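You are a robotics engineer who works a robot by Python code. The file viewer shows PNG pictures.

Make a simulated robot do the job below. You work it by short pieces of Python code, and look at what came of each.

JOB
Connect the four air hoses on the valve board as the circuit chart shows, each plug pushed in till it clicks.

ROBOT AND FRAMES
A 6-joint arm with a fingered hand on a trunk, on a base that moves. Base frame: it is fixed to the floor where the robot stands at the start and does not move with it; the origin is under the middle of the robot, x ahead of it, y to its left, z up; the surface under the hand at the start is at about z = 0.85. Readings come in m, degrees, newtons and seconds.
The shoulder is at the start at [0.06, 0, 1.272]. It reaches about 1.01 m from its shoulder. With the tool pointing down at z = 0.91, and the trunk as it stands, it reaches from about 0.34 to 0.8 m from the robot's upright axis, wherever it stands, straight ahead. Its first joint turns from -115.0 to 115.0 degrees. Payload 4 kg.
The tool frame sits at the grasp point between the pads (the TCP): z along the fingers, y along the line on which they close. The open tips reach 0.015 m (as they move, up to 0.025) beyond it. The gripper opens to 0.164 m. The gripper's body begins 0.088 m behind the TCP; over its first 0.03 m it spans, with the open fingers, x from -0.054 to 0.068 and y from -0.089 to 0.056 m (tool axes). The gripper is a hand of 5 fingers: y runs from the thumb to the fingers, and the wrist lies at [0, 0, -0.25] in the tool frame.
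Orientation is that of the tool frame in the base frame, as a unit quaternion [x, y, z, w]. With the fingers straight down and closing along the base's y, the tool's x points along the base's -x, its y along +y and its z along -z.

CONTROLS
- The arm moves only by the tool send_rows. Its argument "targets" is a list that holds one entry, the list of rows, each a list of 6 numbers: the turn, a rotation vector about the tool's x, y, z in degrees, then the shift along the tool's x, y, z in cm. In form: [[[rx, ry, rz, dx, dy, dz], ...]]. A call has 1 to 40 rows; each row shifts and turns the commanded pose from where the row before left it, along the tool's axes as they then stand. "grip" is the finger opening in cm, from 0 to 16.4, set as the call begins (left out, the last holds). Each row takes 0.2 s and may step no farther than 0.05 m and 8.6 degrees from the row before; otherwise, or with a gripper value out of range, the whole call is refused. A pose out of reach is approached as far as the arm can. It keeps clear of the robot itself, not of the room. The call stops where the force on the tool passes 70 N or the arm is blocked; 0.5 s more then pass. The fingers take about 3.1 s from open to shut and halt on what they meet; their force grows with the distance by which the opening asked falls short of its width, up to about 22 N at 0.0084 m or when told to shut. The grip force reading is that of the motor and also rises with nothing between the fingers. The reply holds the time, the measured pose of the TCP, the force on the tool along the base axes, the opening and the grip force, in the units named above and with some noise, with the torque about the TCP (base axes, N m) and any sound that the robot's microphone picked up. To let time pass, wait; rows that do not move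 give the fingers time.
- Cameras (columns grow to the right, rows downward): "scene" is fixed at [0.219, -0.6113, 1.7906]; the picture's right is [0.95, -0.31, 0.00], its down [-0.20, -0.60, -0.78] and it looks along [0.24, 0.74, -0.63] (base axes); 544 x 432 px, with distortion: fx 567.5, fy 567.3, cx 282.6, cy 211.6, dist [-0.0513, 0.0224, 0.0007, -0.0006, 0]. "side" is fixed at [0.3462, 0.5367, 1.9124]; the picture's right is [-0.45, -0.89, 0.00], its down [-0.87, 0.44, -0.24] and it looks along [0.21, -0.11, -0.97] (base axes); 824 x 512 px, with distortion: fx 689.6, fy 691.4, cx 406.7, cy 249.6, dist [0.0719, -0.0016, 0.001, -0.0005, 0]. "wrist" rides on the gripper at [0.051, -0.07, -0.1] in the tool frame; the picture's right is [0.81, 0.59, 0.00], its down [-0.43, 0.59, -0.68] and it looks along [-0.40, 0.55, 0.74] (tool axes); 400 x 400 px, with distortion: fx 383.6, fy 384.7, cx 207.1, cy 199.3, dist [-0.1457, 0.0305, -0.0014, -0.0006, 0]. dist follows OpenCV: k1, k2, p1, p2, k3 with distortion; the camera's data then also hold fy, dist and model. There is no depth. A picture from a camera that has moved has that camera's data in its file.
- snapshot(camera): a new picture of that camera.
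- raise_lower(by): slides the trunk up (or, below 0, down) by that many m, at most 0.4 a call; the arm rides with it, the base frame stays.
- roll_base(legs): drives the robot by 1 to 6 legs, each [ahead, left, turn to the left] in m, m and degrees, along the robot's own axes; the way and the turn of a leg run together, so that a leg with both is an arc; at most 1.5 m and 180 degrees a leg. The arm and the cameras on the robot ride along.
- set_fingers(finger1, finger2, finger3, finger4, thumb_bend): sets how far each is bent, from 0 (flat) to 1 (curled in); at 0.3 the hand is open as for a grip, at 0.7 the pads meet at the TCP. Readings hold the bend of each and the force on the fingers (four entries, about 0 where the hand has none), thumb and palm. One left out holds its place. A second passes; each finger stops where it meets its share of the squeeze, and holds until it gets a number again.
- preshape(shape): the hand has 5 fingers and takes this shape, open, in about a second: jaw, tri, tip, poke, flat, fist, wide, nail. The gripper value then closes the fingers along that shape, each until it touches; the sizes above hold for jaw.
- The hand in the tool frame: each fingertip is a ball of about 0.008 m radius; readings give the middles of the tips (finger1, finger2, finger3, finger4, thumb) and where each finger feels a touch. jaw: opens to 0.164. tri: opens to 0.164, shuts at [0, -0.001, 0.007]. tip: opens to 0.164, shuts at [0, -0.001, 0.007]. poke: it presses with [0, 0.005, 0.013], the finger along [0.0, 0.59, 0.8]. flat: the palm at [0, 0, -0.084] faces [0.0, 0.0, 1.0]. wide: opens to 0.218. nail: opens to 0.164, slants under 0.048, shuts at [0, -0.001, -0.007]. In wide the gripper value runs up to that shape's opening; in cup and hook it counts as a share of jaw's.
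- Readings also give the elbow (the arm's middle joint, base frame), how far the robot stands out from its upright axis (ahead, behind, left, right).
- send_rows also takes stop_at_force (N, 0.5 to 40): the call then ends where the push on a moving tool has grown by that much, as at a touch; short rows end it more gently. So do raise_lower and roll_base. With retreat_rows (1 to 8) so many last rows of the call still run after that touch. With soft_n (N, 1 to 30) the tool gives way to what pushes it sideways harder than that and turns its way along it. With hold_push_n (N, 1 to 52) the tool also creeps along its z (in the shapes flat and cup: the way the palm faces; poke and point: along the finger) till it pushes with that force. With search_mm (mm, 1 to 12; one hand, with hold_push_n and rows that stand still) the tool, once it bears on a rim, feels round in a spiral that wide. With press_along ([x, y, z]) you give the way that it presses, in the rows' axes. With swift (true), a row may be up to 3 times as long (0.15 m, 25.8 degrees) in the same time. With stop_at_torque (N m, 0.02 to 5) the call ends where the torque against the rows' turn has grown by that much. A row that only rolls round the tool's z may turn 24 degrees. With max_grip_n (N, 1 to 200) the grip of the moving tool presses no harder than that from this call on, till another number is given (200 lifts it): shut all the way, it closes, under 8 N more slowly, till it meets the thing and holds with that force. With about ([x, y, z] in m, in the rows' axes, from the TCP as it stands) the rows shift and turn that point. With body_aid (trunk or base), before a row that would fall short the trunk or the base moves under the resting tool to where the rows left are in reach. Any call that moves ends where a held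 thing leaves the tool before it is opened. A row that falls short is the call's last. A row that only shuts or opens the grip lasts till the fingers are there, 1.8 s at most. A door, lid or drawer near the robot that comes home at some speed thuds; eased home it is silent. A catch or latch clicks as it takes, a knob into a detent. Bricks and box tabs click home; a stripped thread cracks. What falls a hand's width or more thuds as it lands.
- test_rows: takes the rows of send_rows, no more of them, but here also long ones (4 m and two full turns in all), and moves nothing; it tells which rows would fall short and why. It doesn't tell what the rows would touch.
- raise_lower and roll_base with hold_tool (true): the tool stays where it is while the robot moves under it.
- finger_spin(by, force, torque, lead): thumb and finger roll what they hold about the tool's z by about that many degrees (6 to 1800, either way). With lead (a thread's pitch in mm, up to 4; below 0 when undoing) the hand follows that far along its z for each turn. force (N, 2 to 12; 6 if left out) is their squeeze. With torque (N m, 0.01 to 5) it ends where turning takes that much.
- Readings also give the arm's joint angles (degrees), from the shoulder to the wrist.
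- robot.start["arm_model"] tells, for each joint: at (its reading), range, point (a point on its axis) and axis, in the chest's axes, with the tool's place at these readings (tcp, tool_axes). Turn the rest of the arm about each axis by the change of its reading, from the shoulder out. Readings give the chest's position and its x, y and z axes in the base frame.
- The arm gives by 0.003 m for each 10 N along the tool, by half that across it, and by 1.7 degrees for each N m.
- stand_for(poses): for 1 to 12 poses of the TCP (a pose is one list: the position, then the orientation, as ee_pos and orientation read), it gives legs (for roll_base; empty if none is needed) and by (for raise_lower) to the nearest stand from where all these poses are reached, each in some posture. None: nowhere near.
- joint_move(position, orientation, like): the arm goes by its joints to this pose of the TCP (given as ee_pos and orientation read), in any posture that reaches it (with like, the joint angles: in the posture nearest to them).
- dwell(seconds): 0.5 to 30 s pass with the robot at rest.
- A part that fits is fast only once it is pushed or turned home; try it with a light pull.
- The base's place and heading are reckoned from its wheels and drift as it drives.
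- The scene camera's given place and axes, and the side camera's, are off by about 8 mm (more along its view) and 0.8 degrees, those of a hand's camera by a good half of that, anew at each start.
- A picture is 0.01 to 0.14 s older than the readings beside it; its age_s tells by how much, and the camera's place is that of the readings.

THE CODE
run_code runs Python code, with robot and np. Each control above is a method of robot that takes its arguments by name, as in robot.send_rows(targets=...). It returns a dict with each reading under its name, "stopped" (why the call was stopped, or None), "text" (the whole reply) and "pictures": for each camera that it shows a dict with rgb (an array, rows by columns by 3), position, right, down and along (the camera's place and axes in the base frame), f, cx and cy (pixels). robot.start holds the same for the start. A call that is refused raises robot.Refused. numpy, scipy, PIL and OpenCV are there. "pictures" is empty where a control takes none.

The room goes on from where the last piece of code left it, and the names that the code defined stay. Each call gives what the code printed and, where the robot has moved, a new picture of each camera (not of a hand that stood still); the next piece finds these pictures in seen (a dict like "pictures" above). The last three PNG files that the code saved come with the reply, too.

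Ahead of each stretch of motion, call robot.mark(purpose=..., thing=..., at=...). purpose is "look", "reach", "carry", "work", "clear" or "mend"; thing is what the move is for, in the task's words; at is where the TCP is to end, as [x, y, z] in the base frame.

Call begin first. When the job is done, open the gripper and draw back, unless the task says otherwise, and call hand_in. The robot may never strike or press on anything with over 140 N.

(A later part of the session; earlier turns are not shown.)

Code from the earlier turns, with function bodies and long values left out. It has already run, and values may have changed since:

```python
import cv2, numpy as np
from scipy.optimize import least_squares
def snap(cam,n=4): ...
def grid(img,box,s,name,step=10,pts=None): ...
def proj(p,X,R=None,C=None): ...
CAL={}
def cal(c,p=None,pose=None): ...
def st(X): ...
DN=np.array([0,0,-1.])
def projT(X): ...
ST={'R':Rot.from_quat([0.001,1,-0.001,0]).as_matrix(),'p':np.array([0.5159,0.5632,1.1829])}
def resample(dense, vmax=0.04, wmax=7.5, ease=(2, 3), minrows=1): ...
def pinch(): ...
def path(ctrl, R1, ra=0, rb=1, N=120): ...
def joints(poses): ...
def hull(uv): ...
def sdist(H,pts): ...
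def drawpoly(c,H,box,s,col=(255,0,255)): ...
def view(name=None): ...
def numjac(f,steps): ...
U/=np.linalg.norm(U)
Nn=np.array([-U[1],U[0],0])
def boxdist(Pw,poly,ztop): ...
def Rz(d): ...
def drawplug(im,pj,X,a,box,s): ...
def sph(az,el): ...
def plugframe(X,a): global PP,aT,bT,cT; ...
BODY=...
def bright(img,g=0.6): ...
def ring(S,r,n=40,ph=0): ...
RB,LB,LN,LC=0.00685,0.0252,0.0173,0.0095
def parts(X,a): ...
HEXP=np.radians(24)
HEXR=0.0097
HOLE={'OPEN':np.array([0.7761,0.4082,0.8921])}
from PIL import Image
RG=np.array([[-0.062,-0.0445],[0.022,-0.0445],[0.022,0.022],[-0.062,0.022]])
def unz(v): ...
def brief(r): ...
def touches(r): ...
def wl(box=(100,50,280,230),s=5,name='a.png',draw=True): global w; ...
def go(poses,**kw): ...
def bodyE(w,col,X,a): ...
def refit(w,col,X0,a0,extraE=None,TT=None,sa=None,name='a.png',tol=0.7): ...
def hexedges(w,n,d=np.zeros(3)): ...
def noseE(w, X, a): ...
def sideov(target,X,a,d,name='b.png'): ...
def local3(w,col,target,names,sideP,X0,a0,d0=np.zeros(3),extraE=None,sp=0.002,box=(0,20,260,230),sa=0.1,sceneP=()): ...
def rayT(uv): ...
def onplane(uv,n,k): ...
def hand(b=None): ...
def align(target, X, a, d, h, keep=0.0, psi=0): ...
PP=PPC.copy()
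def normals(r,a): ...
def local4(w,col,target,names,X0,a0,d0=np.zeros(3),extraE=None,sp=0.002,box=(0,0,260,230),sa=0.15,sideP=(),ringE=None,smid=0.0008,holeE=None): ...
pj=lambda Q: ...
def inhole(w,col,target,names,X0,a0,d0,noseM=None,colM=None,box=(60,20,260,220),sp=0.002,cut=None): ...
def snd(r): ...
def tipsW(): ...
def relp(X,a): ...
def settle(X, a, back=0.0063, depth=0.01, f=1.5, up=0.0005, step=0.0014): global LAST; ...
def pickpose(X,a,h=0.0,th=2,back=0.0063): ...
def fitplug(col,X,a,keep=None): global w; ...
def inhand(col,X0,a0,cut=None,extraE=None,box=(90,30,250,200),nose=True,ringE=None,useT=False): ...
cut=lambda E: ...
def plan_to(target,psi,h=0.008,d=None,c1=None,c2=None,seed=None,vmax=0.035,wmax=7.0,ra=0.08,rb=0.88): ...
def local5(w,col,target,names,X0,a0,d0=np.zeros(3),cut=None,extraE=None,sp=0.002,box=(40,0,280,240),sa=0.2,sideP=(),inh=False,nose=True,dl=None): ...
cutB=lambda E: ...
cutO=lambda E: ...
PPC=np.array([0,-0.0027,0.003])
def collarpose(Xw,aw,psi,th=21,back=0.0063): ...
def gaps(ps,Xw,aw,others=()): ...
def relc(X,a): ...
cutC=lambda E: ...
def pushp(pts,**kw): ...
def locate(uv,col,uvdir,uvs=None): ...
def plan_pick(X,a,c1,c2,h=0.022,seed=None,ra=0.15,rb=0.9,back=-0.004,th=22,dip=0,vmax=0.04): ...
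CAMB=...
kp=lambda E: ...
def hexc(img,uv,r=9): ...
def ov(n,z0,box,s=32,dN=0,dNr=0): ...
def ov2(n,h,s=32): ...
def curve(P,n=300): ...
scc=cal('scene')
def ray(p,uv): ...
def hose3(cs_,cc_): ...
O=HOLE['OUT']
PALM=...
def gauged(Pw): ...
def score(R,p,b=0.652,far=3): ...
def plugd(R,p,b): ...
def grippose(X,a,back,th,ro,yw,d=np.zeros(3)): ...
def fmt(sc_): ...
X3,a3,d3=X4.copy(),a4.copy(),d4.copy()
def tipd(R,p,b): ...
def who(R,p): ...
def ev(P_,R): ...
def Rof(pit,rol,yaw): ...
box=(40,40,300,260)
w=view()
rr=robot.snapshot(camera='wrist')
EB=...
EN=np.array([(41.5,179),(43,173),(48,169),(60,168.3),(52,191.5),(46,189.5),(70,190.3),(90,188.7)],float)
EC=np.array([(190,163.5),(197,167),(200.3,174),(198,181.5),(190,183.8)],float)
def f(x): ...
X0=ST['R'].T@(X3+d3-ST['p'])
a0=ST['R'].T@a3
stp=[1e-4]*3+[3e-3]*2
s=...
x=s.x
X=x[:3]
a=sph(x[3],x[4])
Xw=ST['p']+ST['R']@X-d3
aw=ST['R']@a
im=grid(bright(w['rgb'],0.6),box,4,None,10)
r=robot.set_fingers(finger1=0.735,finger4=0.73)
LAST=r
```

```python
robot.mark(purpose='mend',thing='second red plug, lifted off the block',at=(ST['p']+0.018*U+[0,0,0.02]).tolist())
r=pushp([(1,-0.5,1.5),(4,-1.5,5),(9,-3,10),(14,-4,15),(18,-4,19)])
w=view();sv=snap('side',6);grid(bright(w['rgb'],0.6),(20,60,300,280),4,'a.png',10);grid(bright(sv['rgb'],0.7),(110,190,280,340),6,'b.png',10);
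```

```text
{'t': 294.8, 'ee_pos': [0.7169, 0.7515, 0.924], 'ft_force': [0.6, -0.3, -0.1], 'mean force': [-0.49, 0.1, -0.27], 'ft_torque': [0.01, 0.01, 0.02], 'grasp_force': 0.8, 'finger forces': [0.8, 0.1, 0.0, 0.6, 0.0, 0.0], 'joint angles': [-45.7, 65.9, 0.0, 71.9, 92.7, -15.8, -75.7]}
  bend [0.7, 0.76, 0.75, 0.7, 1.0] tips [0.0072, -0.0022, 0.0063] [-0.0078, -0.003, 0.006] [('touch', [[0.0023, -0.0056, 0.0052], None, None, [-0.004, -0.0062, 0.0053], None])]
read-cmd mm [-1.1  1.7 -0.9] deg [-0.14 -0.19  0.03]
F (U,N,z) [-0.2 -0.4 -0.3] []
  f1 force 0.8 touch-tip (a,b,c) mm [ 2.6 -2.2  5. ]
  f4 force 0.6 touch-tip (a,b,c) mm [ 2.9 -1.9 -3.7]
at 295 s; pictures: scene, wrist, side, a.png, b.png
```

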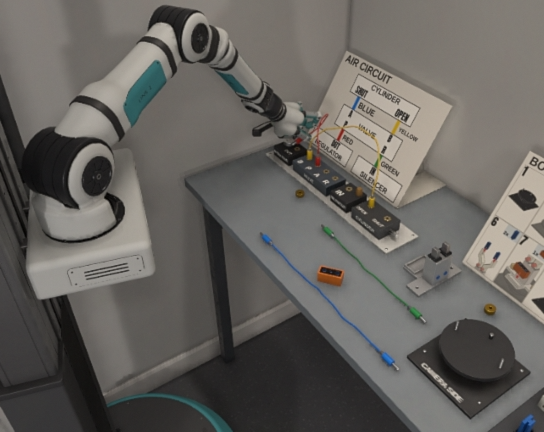

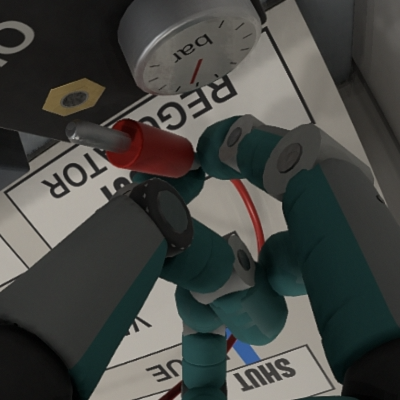

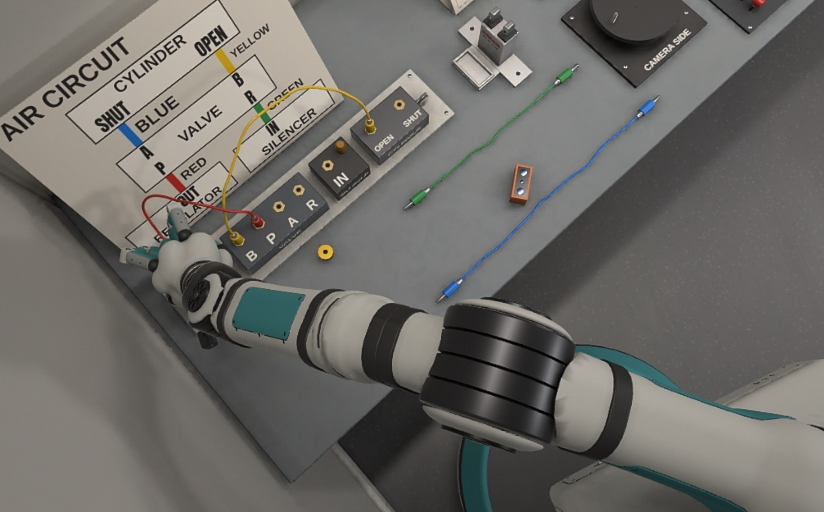

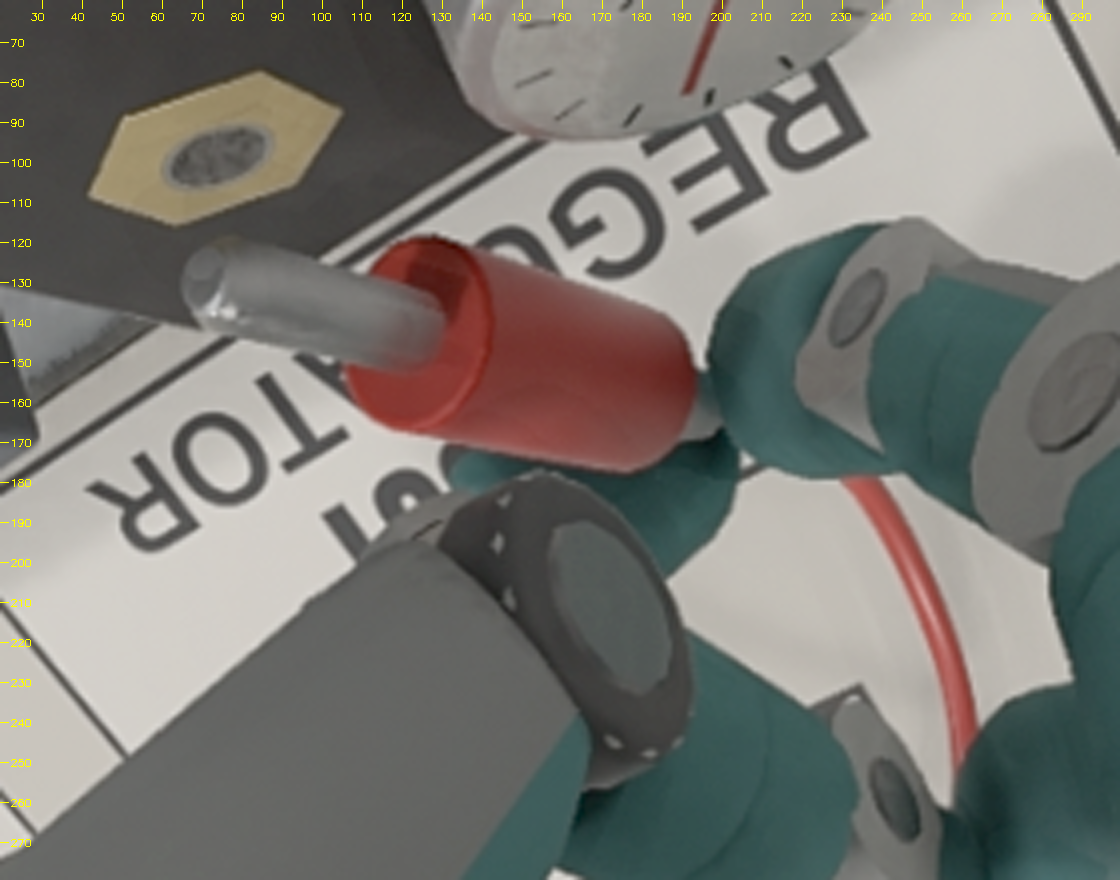

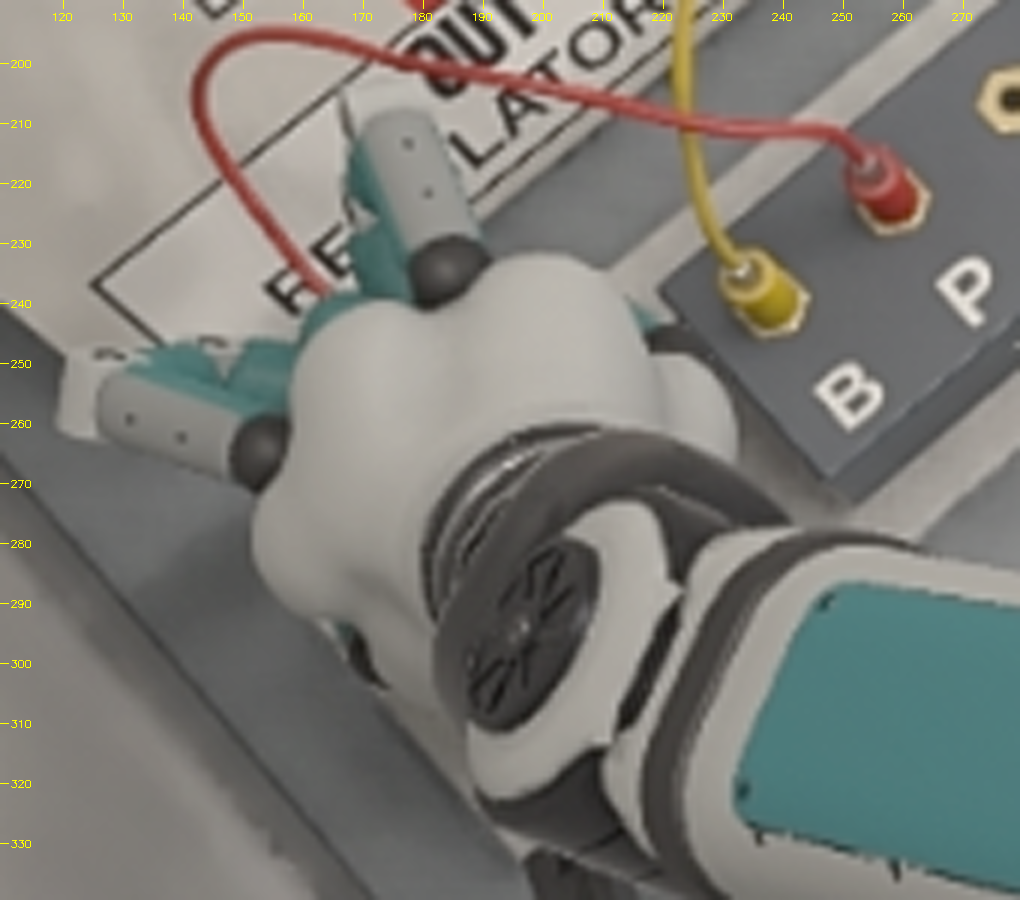

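```python
def fitH(EB,EN,EC,HXP,X0,a0,d0,target='OUT',PT=(),box=(20,60,300,280),sp=0.002,tc=True):
    cw=cal('wrist',w,(w['est'][0],ST['p']));TT=touches(LAST)
    def f(x):
        X=x[:3];a=sph(x[3],x[4]);d=x[5:8];P_=parts(X,a);r=[(d-d0)/sp,(a-a0)/0.3]
        for n,E,b_ in (('body',EB,0.2),('nose',EN,0),('collar',EC,0)):
            if len(E): r.append((sdist(hull(projT(P_[n])),np.array(E,float))-b_)/0.7)
        if len(HXP): r.append(sdist(hull(proj(cw,ring(HOLE[target]+d,HEXR,6,HEXP))),np.array(HXP,float))/0.7)
        for k,uv,sg in PT: r.append((projT((X+a*k)[None])[0]-uv)/sg)
        if tc and len(TT)==2: m=np.mean(TT,0)-X;r.append((m-a*(m@a))/0.001)
        return np.concatenate(r)
    stp=[1e-4]*3+[3e-3]*2+[1e-4]*3
    s=least_squares(f,np.r_[X0,np.arctan2(a0[1],a0[0]),np.arcsin(a0[2]),d0],x_scale=np.array(stp)*10,loss='soft_l1',jac=numjac(f,stp));x=s.x
    X=x[:3];a=sph(x[3],x[4]);d=x[5:8];Xw=ST['p']+w['est'][0]@X-d;aw=w['est'][0]@a
    print('res',np.abs(s.fun).mean().round(2),'X',X.round(4),'az/el',np.degrees(x[3:5]).round(1),'d',unz(d))
    for t_ in np.array(LAST['fingertips'])[[0,3]]: m=t_-X;print('  behind ledge',round((-m@a-LB/2)*1e3,1),'radial',(np.linalg.norm(m-a*(m@a))*1e3).round(1),((m-a*(m@a))*1e3).round(1))
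    print('dir',unz(aw*0.1)/100,'tip',unz(Xw+aw*(LB/2+LN)-HOLE[target]),'rear',unz(Xw-aw*LB/2-HOLE[target]))
    im=grid(bright(w['rgb'],0.6),box,4,None,10);drawplug(im,projT,X,a,box,4);drawpoly(im,hull(proj(cw,ring(HOLE[target]+d,HEXR,6,HEXP))),box,4,(0,255,0));Image.fromarray(im).save('a.png')
    return X,a,d
X,a,d=fitH([(127,118.7),(116,123),(106,150),(112,162),(124,167.5),(150,172.5),(175,177),(187,170),(193.3,156),(190,142),(182,135.7),(155,126.5)],
  [(65,131),(68,122.5),(77,119),(100,124.5),(71,141),(80,143.5),(100,147.5)],[(196,151.5),(197,169)],[(42,108.5),(50.5,89),(84.5,77),(105,87.5),(93.5,105.5),(63.5,116)],X,a,d3,PT=[(LB/2+LN,(70.3,128.5),1.0),(LB/2,(124,143),1.0)])
```

```text
res 0.62 X [-0.0039 -0.0223 -0.0047] az/el [-97.6 -33.7] d [-0.7  2.5  3.1]
  behind ledge 11.3 radial 8.8 [ 8.5  0.4 -2.2]
  behind ledge 8.8 radial 6.5 [-6.2  1.6 -1.1]
dir [ 0.213 -0.963 -0.168] tip [-1.4 -9.1 12.8] rear [-10.4  31.8  19.9]
at 295 s; pictures: a.png
```

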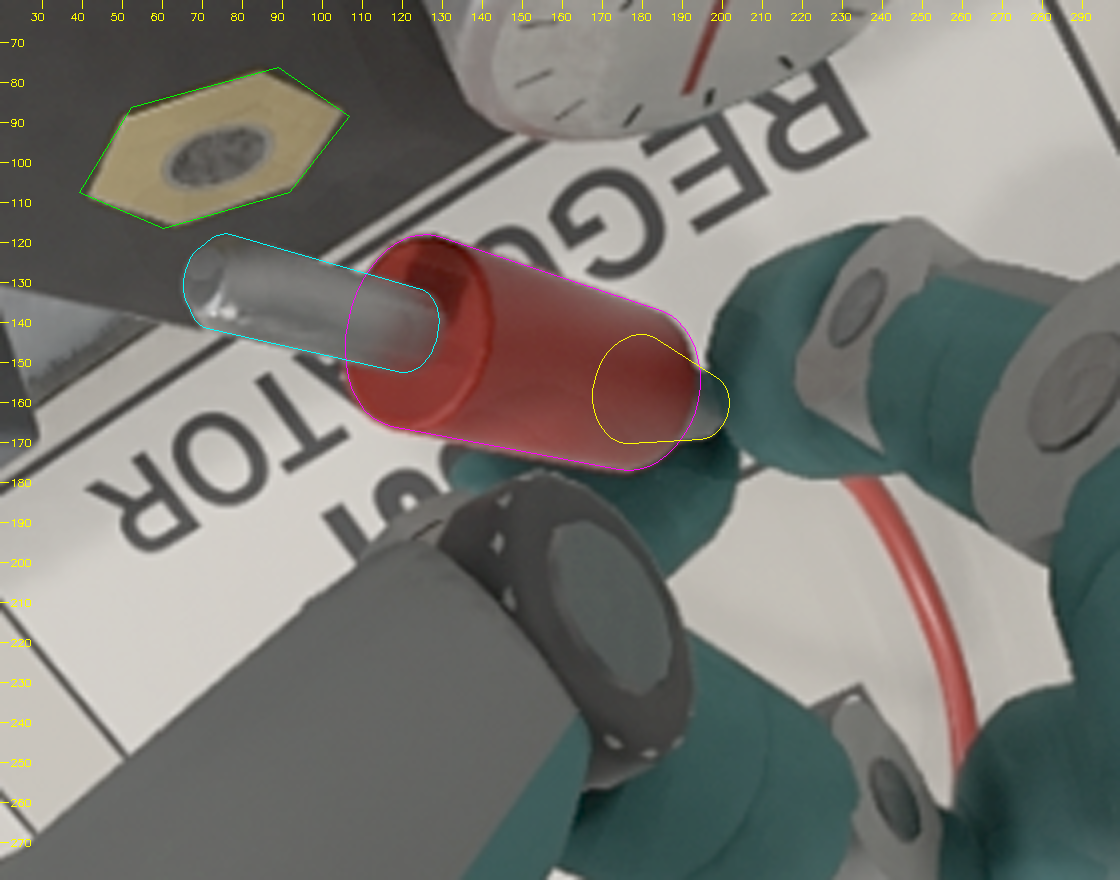

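```python
HX,HA,dO=X,a,d
def Rhand(pitch,psi):
    fw=Rz(psi)@Nn;z=np.cos(np.radians(pitch))*fw+np.sin(np.radians(pitch))*DN;x_=-(Rz(psi)@U);return np.c_[x_,np.cross(z,x_),z]
print('now pitch',np.degrees(np.arcsin(-ST['R'][2,2])),unz(ST['R'][:,0]*0.1))
plugframe(HX+HA*(LB/2+LN),HA)
for pit in (24,20,17):
    R1=Rhand(pit,10);tg=O+dO+0.001*Nn;p1=tg-R1@PP;cb=p1-dO+CAMB@R1.T
    print(pit,'dir',unz(R1@HA*0.1)/100,fmt(score(R1,p1-dO,0.7,7)),'cam',unz(p1-dO+R1@CAL['Cm']-O),'box z',cb[:,2].min().round(3),'box-RG',boxdist(cb,RG,O[2]).min().round(3),'t',st(cb)[:,1].max(),'body',boxdist(p1-dO+np.r_[BODY,PALM]@R1.T,RG,O[2]).min().round(3),gauged(p1-dO+np.r_[BODY,PALM]@R1.T).min().round(3))
R1=Rhand(21,10);tg=O+dO+0.001*Nn+[0,0,0.009]
ps=resample(path([pinch()+[0,0,0.002],tg+[0,0,0.002],tg],R1),vmax=0.012,wmax=4.5,ease=(1,2))
for (R_,p_),q in zip(ps,joints(ps)): print(unz(p_+R_@PPC-O-dO),fmt(score(R_,p_-dO,0.7,7)),q.round())
```

```text
now pitch 46.41079375719394 [-99.4 -10.6   0.1]
24 dir [ 0.254 -0.81  -0.528] {'g': 9.5, 'blk': 17.4, 'hose': 3.8, 'wall': 58.0, 'chart': 53.2} cam [-41.8 -89.4  13.8] box z 0.887 box-RG 0.048 t -0.0913 body 0.029 0.051
20 dir [ 0.248 -0.772 -0.585] {'g': 10.9, 'blk': 16.7, 'hose': 7.8, 'wall': 58.5, 'chart': 56.4} cam [-41.6 -90.2   8. ] box z 0.88 box-RG 0.048 t -0.0918 body 0.027 0.051
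17 dir [ 0.242 -0.741 -0.626] {'g': 12.0, 'blk': 14.4, 'hose': 10.8, 'wall': 58.8, 'chart': 58.9} cam [-41.6 -90.5   3.7] box z 0.874 box-RG 0.047 t -0.0919 body 0.025 0.051
[-13.9  38.3  27.7] {'g': 10.9, 'blk': 18.6, 'hose': -6.9, 'wall': 51.4, 'chart': 53.9} [-46.  66.  73.  83. -16. -67.]
[-14.1  38.3  31.2] {'g': 13.4, 'blk': 21.6, 'hose': -3.1, 'wall': 53.0, 'chart': 55.3} [-46.  66.  75.  65. -19. -48.]
[-14.1  38.8  34. ] {'g': 15.4, 'blk': 24.1, 'hose': -0.7, 'wall': 54.7, 'chart': 56.0} [-46.  66.  77.  52. -22. -36.]
[-14.   39.4  36.3] {'g': 17.0, 'blk': 25.9, 'hose': 1.5, 'wall': 56.4, 'chart': 56.4} [-46.  66.  79.  43. -27. -27.]
[-13.9  39.8  38.2] {'g': 18.2, 'blk': 27.2, 'hose': 3.3, 'wall': 57.3, 'chart': 56.9} [-46.  67.  80.  37. -32. -22.]
[-13.8  39.3  39.9] {'g': 19.0, 'blk': 27.5, 'hose': 5.7, 'wall': 57.9, 'chart': 58.0} [-46.  68.  81.  32. -37. -18.]
[-13.8  38.4  41. ] {'g': 19.3, 'blk': 26.6, 'hose': 7.7, 'wall': 58.2, 'chart': 59.3} [-46.  69.  81.  30. -40. -16.]
[-13.8  37.7  41.6] {'g': 19.4, 'blk': 26.1, 'hose': 8.8, 'wall': 58.4, 'chart': 60.1} [-46.  69.  81.  29. -42. -15.]
at 295 s; pictures: none, as the robot has not moved
```

```python
robot.mark(purpose='carry',thing='second red plug to regulator OUT',at=ps[-1][1].tolist())
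r=go(ps);normals(r,HA)
w=view();sv=snap('side',6);box=(20,50,280,250);im=grid(bright(w['rgb'],0.6),box,5,None,10);Image.fromarray(im).save('a.png');grid(bright(sv['rgb'],0.7),(110,170,280,320),6,'b.png',10);
```

```text
{'t': 296.9, 'ee_pos': [0.7147, 0.7486, 0.9395], 'ft_force': [0.3, -0.6, -0.7], 'ft_torque': [0.01, -0.06, 0.0], 'grasp_force': 0.5, 'finger forces': [0.7, 0.1, 0.0, 0.6, 0.0, 0.1], 'joint angles': [-46.6, 68.6, 0.0, 82.2, 28.6, -42.4, -14.4]}
  bend [0.7, 0.76, 0.75, 0.7, 1.0] tips [0.0072, -0.0022, 0.0063] [-0.0078, -0.003, 0.006] [('touch', [[0.0019, -0.0065, 0.0051], None, None, [-0.0038, -0.0057, 0.005], None])]
read-cmd mm [-0.9 -0.3 -0.8] deg [ 0.07 -0.05 -0.03]
  f1 force 0.7 touch-tip (a,b,c) mm [4.8 1.8 4.7]
  f4 force 0.6 touch-tip (a,b,c) mm [ 2.3  0.4 -4.3]
at 297 s; pictures: scene, wrist, side, a.png, b.png
```

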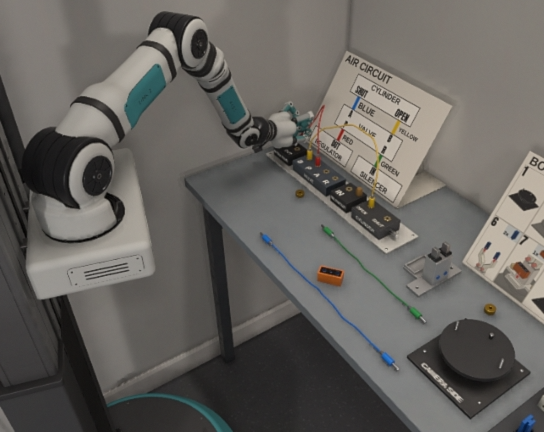

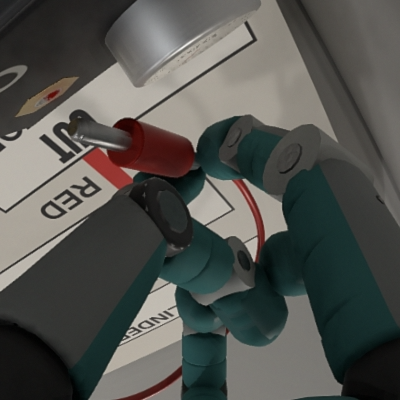

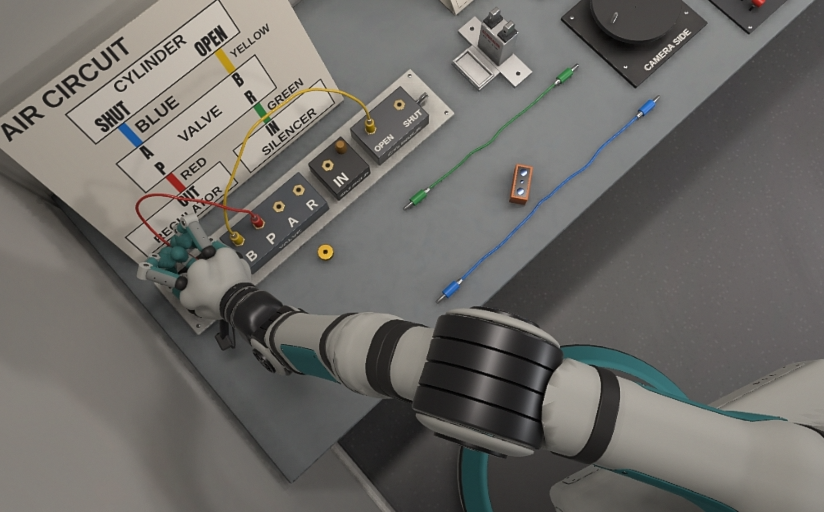

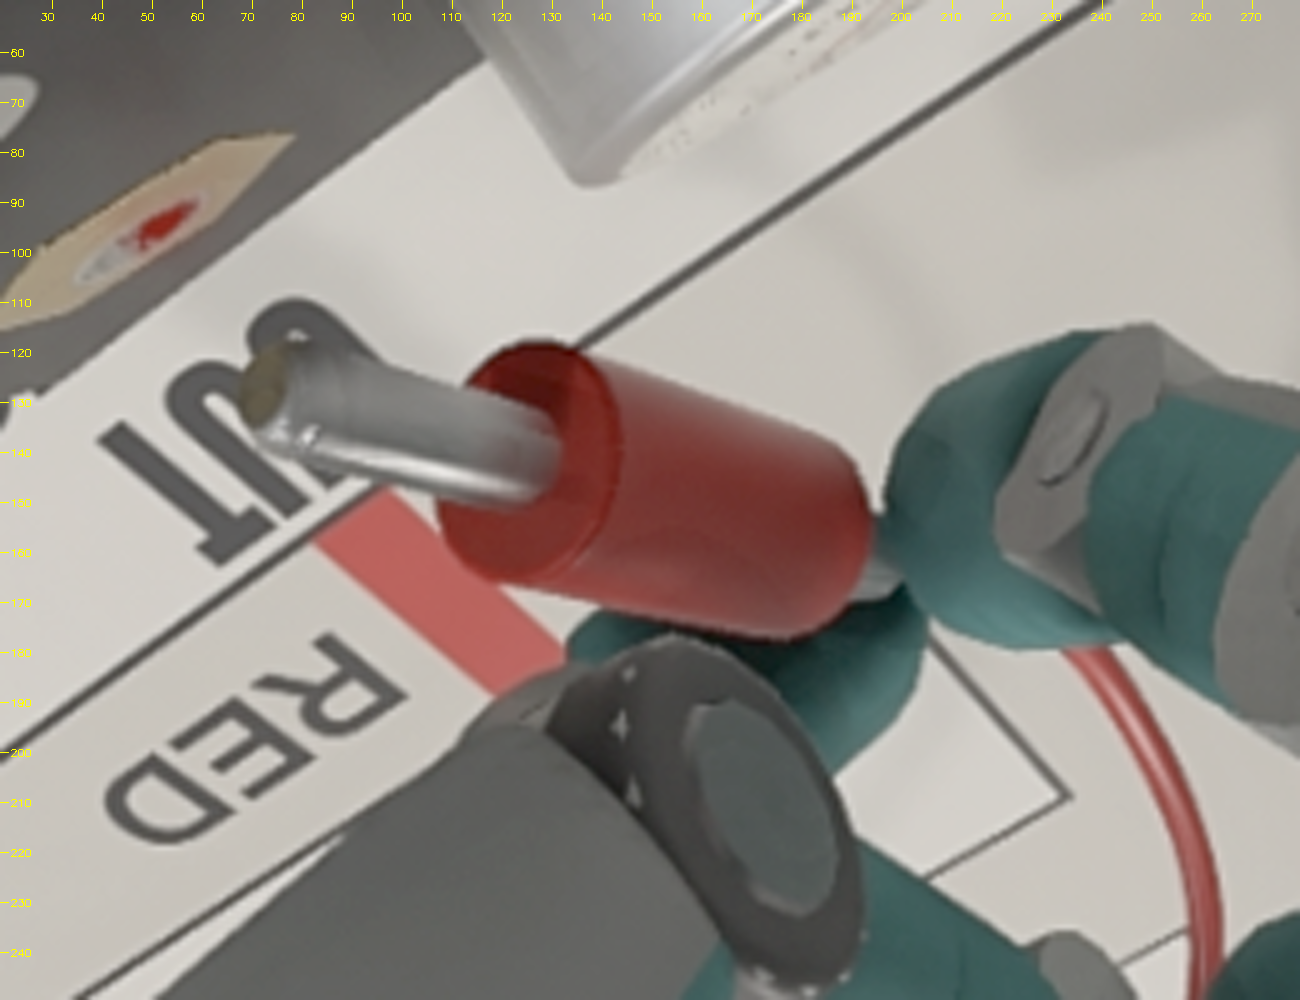

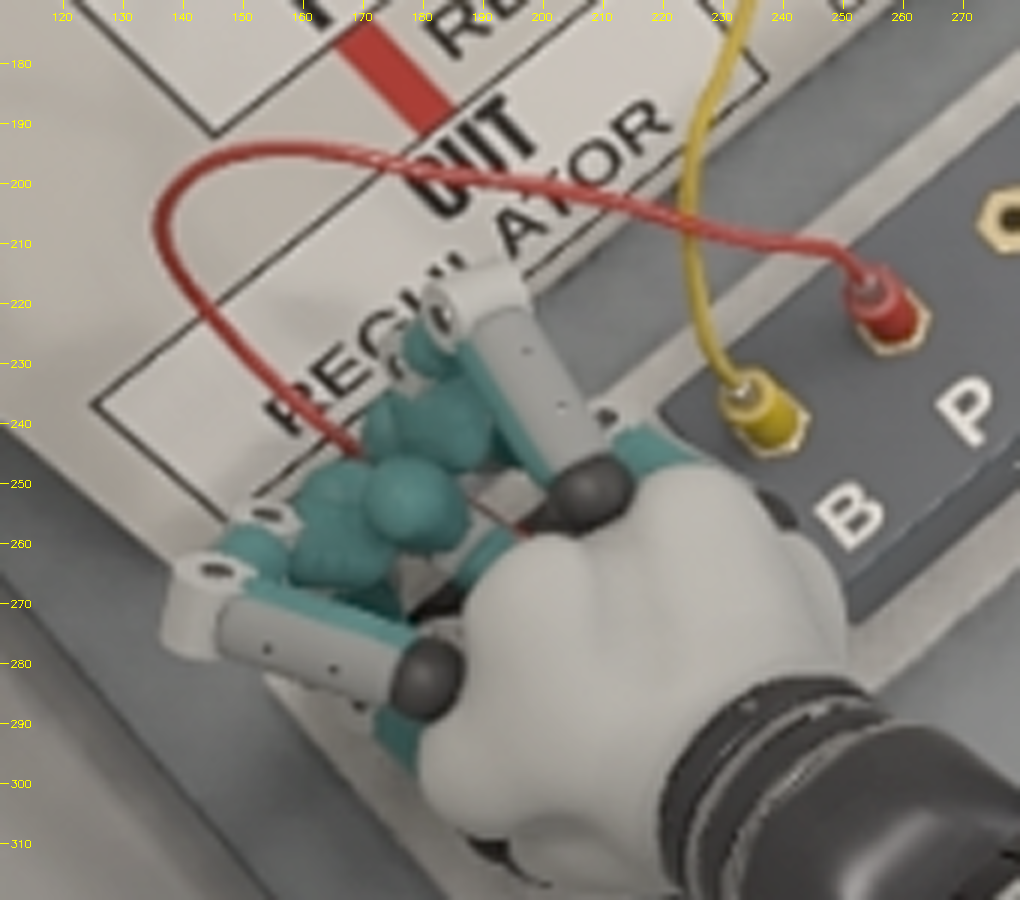

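```python
grid(bright(w['rgb'],0.6),(5,65,105,150),11,'b.png',5)
X,a,d=fitH([(128,117.5),(116,123),(107,150),(112,161.5),(122,166.3),(150,173.3),(175,177.5),(187.5,170),(194,156),(190.5,142),(182,135.3),(155,126)],
  [(67.5,130),(70,121.5),(78,117.7),(102,124),(72,138.5),(82,143),(100,148)],[(196,152),(197,169)],[(78.5,76.3),(63,77.3),(28,98.5),(17.5,115.5),(33,112.7),(68,89)],HX,HA,dO,PT=[(LB/2+LN,(72.5,127),1.0),(LB/2,(125.5,142),1.0)],box=(0,50,280,250))
```

```text
res 0.69 X [-0.003  -0.0227 -0.006 ] az/el [-95.2 -34.9] d [-1.6  2.   2.7]
  behind ledge 12.0 radial 8.6 [ 8.4  0.4 -1.7]
  behind ledge 10.0 radial 6.7 [-6.5  1.2 -0.9]
dir [ 0.217 -0.801 -0.558] tip [-0.8 -0.6  9.9] rear [-10.   33.5  33.6]
at 297 s; pictures: b.png, a.png
```

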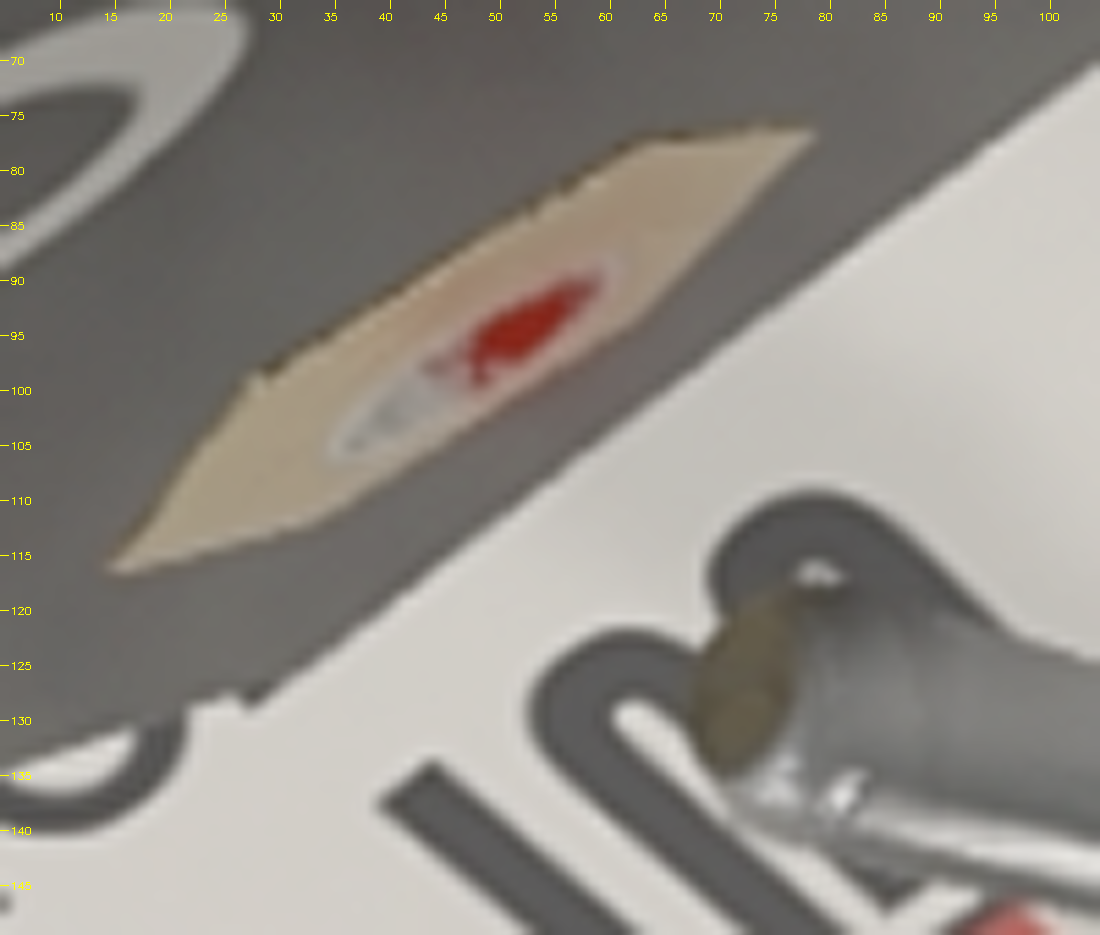

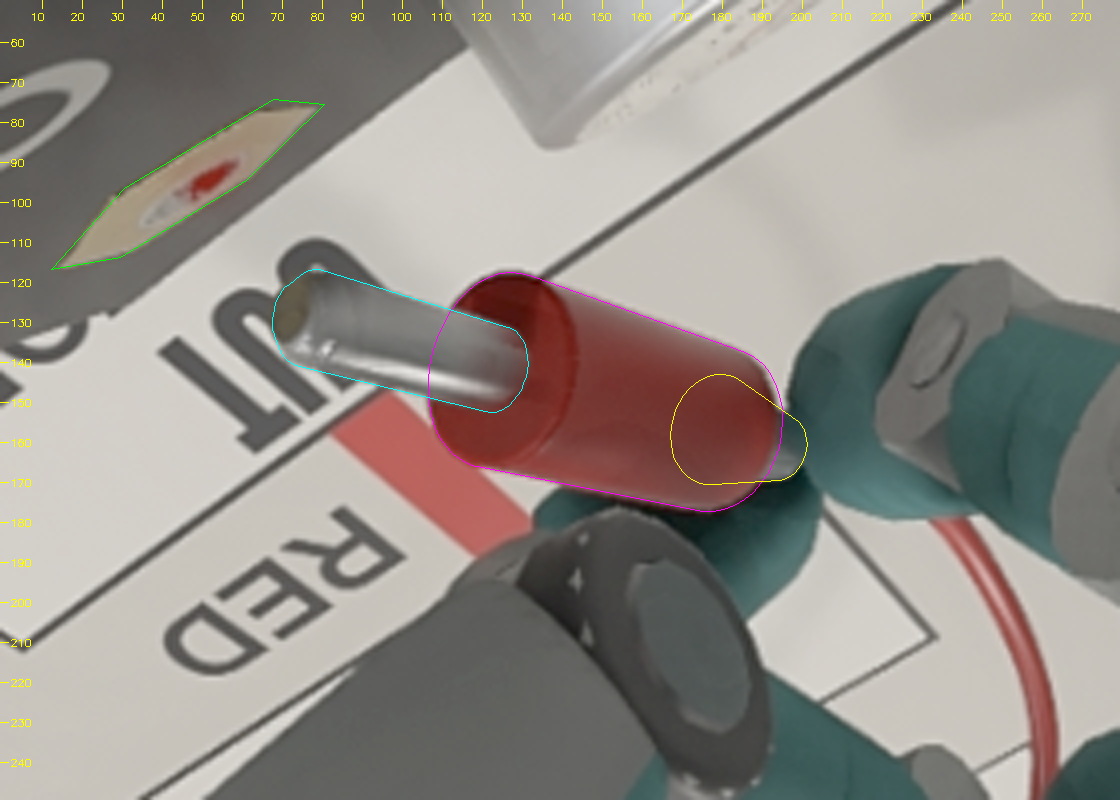

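```python
HX,HA,dO=X,a,d
sc=snap('scene',16);box=(276,122,316,160);im=grid(bright(sc['rgb'],0.65),box,24,None,2)
offc=np.array([296.6,148.4])-proj(scc,O)[0]
pj=lambda Q:proj(scc,ST['p']-dO+Q@w['est'][0].T)+offc
im2=im.copy();drawplug(im2,pj,HX,HA,box,24);Image.fromarray(np.hstack([im,im2])).save('a.png')
print(proj(scc,O+0.001*Nn)-proj(scc,O),proj(scc,O+0.001*U)-proj(scc,O),proj(scc,O+[0,0,0.001])-proj(scc,O))
```

```text
[[ 0.2785 -0.1039]] [[0.1957 0.1512]] [[ 0.0029 -0.2885]]
at 297 s; pictures: a.png
```

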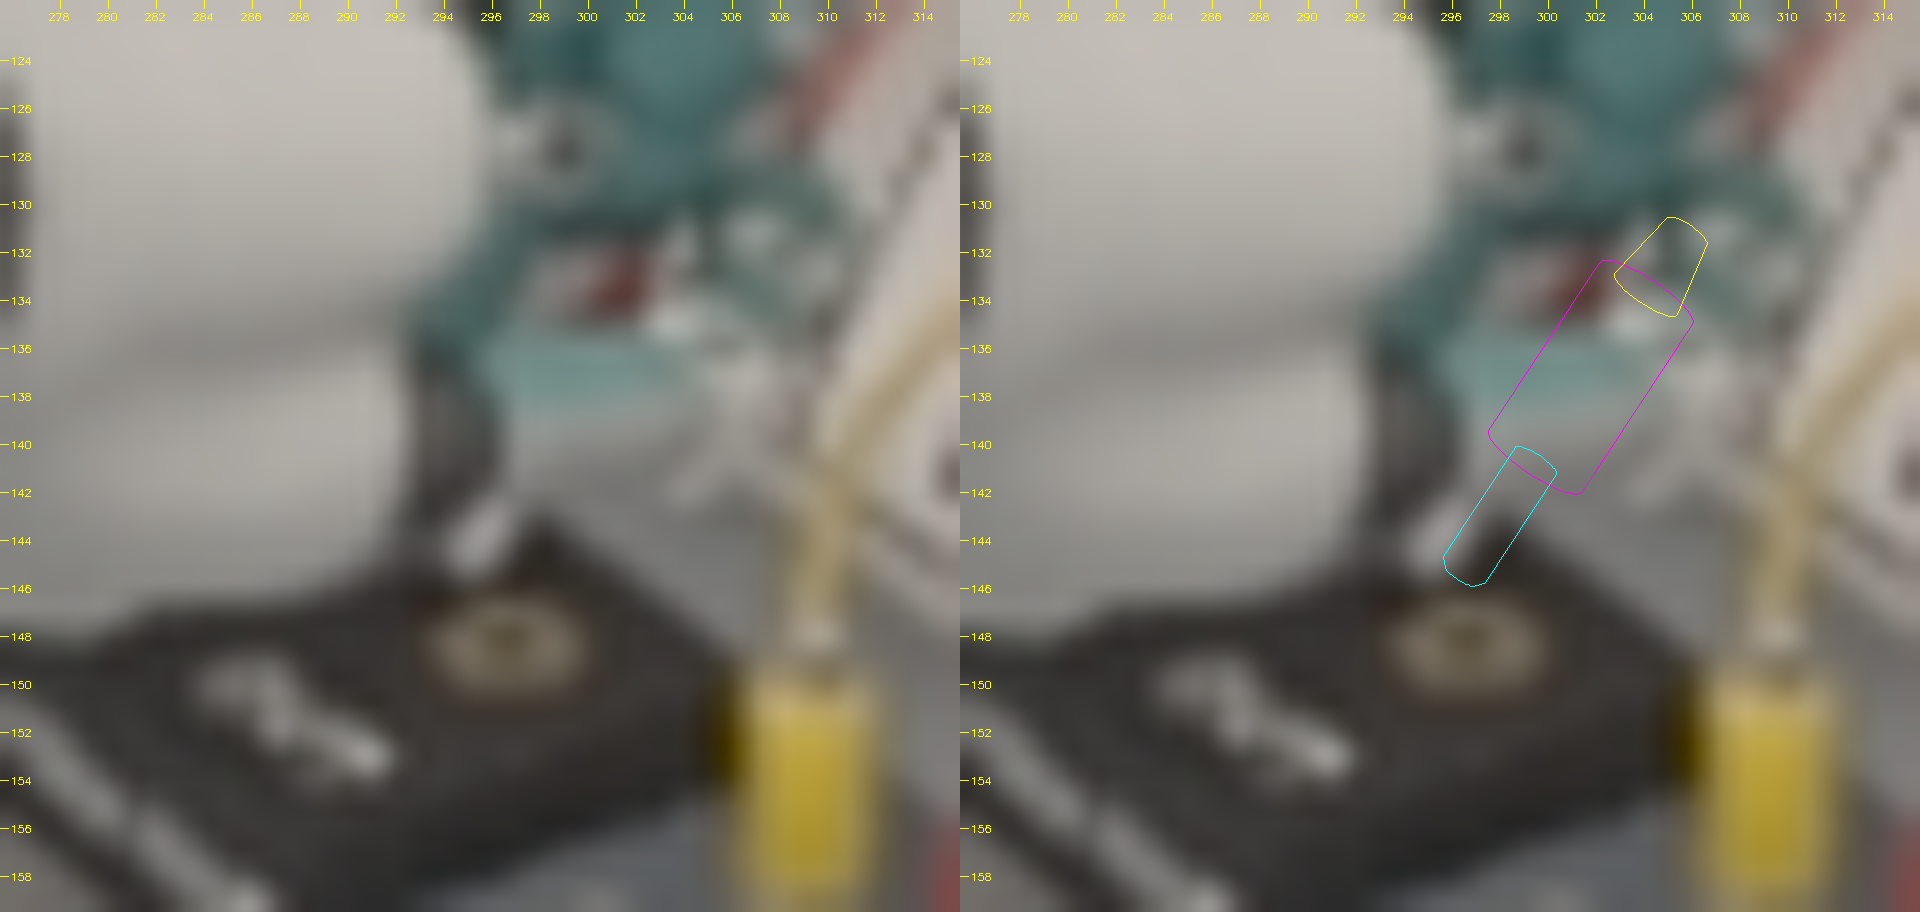

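```python
camw=ST['p']+ST['R']@CAL['Cm'];vr=O+dO-camw;vr/=np.linalg.norm(vr);print(unz(vr*0.1))
dO=dO+0.003*vr;vh=np.r_[vr[:2],0]/np.linalg.norm(vr[:2])
plugframe(HX+HA*(LB/2+LN),HA);R1=Rhand(17,10);tg=O+dO+0.0015*vh+[0,0,0.0022]
ps=resample(path([tg+[0,0,0.005],tg],R1,ra=0,rb=0.8),vmax=0.004,wmax=3,ease=(1,1))
robot.mark(purpose='carry',thing='second red plug to regulator OUT',at=ps[-1][1].tolist())
r=go(ps+[ps[-1]]);normals(r,HA)
def look2():
    global w,sc
    w=view();cw=cal('wrist',w,(w['est'][0],ST['p']));box=(20,70,220,220);im=grid(bright(w['rgb'],0.6),box,6,None,10);drawplug(im,projT,HX,HA,box,6);drawpoly(im,hull(proj(cw,ring(O+dO,HEXR,6,HEXP))),box,6,(0,255,0));Image.fromarray(im).save('a.png')
    sc=snap('scene',12);box=(282,126,312,156);im=grid(bright(sc['rgb'],0.65),box,24,None,2)
    im2=im.copy();drawplug(im2,lambda Q:proj(scc,ST['p']-dO+Q@w['est'][0].T)+offc,HX,HA,box,24);Image.fromarray(np.hstack([im,im2])).save('b.png')
look2()
```

```text
[ 40.7  89.4 -18.9]
{'t': 298.0, 'ee_pos': [0.718, 0.7456, 0.9355], 'ft_force': [0.0, 0.1, 0.0], 'ft_torque': [0.01, -0.01, -0.02], 'grasp_force': 1.2, 'finger forces': [0.7, 0.0, 0.1, 0.5, 0.1, 0.0], 'joint angles': [-46.4, 71.0, 0.0, 81.3, 26.4, -47.4, -12.5]}
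  bend [0.7, 0.76, 0.75, 0.7, 1.0] tips [0.0072, -0.0022, 0.0063] [-0.0078, -0.003, 0.006] [('touch', [[0.0022, -0.0065, 0.0046], None, None, [-0.0038, -0.0059, 0.0046], None])]
read-cmd mm [-0.4 -0.9  0.8] deg [-0.17 -0.03 -0.13]
  f1 force 0.7 touch-tip (a,b,c) mm [4.9 1.3 4.6]
  f4 force 0.5 touch-tip (a,b,c) mm [ 2.9  0.3 -4.2]
at 298 s; pictures: scene, wrist, side, a.png, b.png
```

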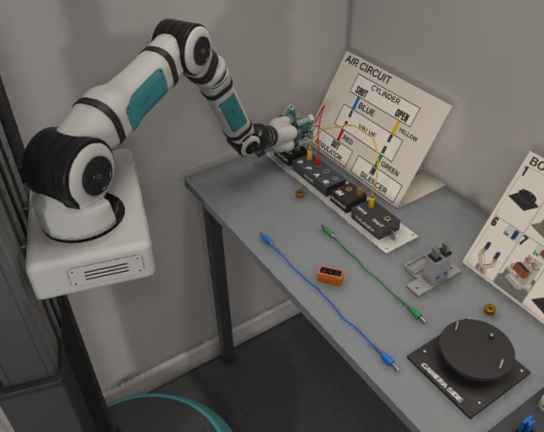

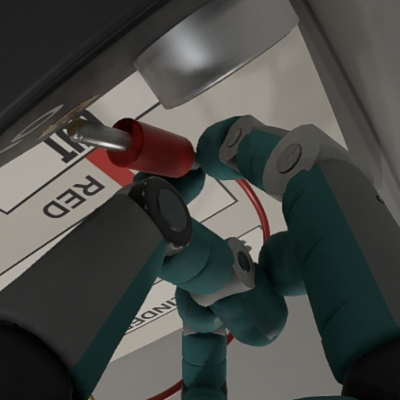

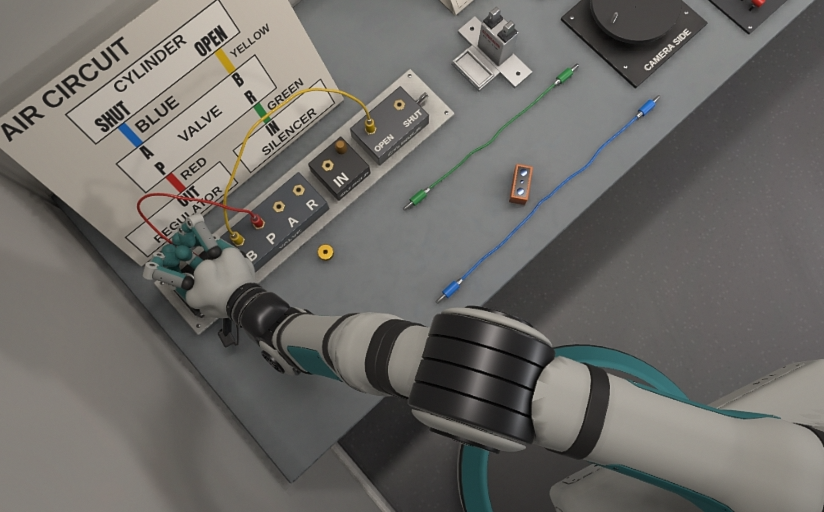

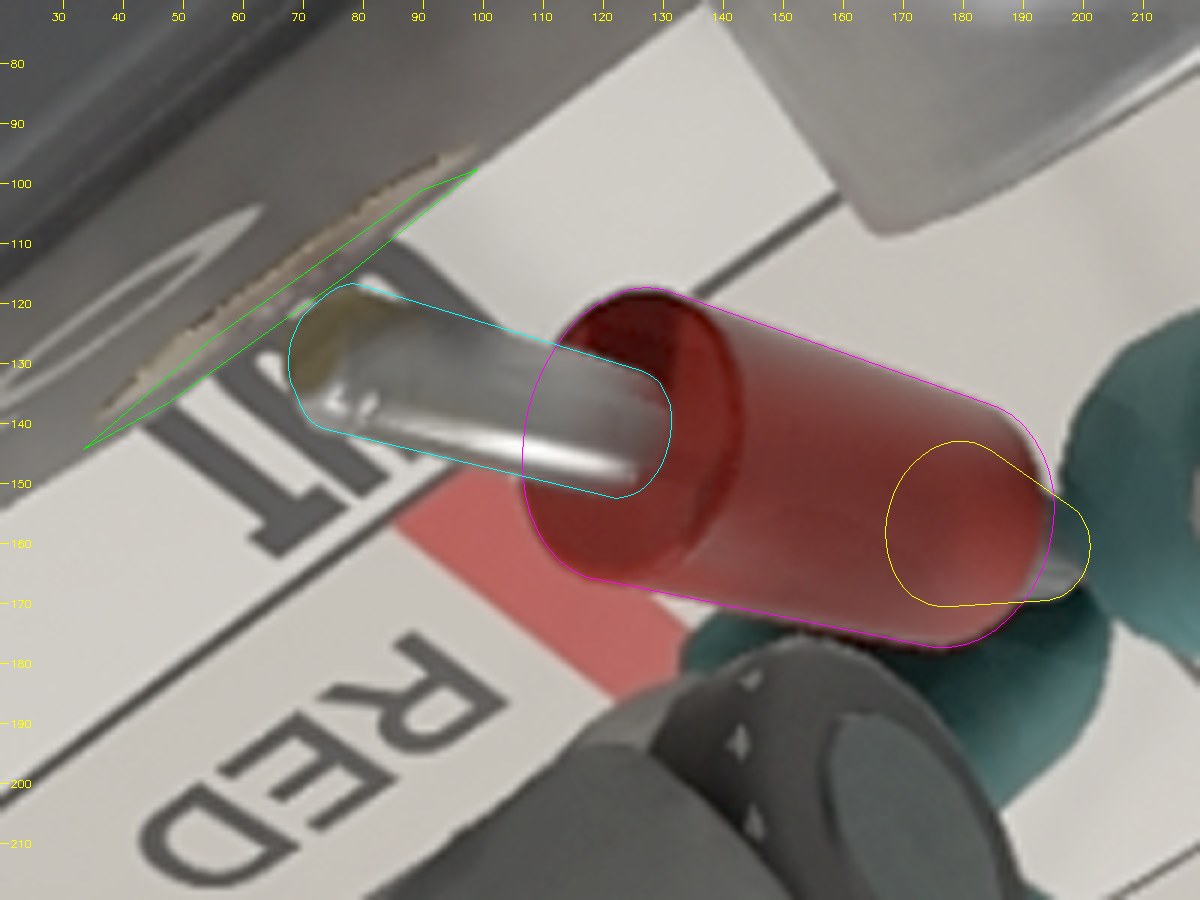

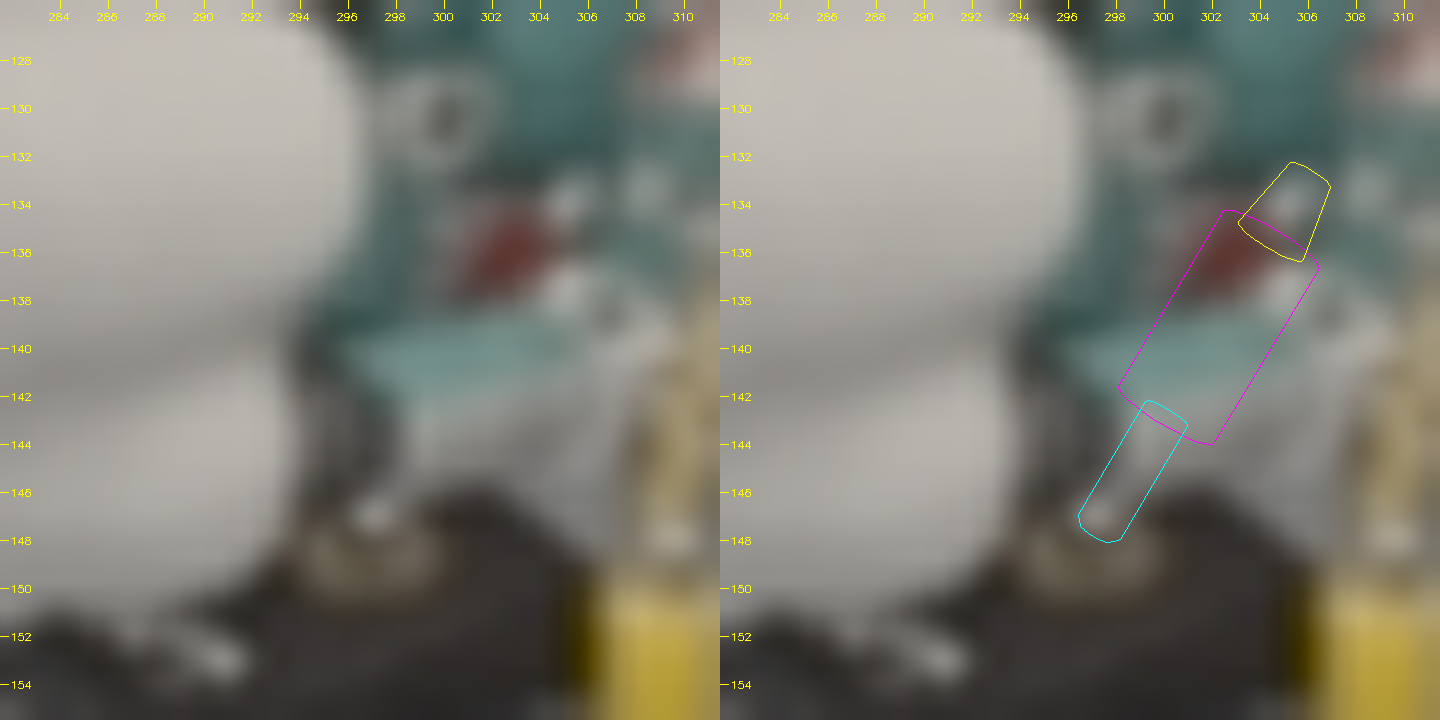

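```python
robot.mark(purpose='work',thing='second red plug into OUT',at=(ST['p']-0.0035*Nn+[0,0,-0.0036]).tolist())
r=pushp([(-0.2,-0.5,-1.2),(-0.3,-1.6,-2.3),(-0.2,-2.6,-3.0),(0,-3.5,-3.7)])
look2()
```

```text
{'t': 299.3, 'ee_pos': [0.7149, 0.7459, 0.9324], 'ft_force': [1.4, 0.3, 0.2], 'mean force': [1.0, 0.34, 0.07], 'ft_torque': [0.0, -0.02, -0.03], 'grasp_force': 1.3, 'finger forces': [0.9, 0.0, 0.1, 0.7, 0.1, 0.0], 'joint angles': [-46.6, 71.2, 0.0, 81.5, 26.5, -47.9, -12.3]}
  bend [0.7, 0.76, 0.75, 0.7, 1.0] tips [0.0072, -0.0022, 0.0063] [-0.0077, -0.0019, 0.0059] [('touch', [[0.0021, -0.006, 0.005], None, None, [-0.0033, -0.0048, 0.0051], None])]
read-cmd mm [-0.2  0.4  1.4] deg [-0.18  0.08 -0.03]
F (U,N,z) [-0.   1.1  0.1] []
  f1 force 0.9 touch-tip (a,b,c) mm [4.2 1.4 4.7]
  f4 force 0.7 touch-tip (a,b,c) mm [ 2.5  0.8 -4.6]
at 299 s; pictures: scene, wrist, side, a.png, b.png
```

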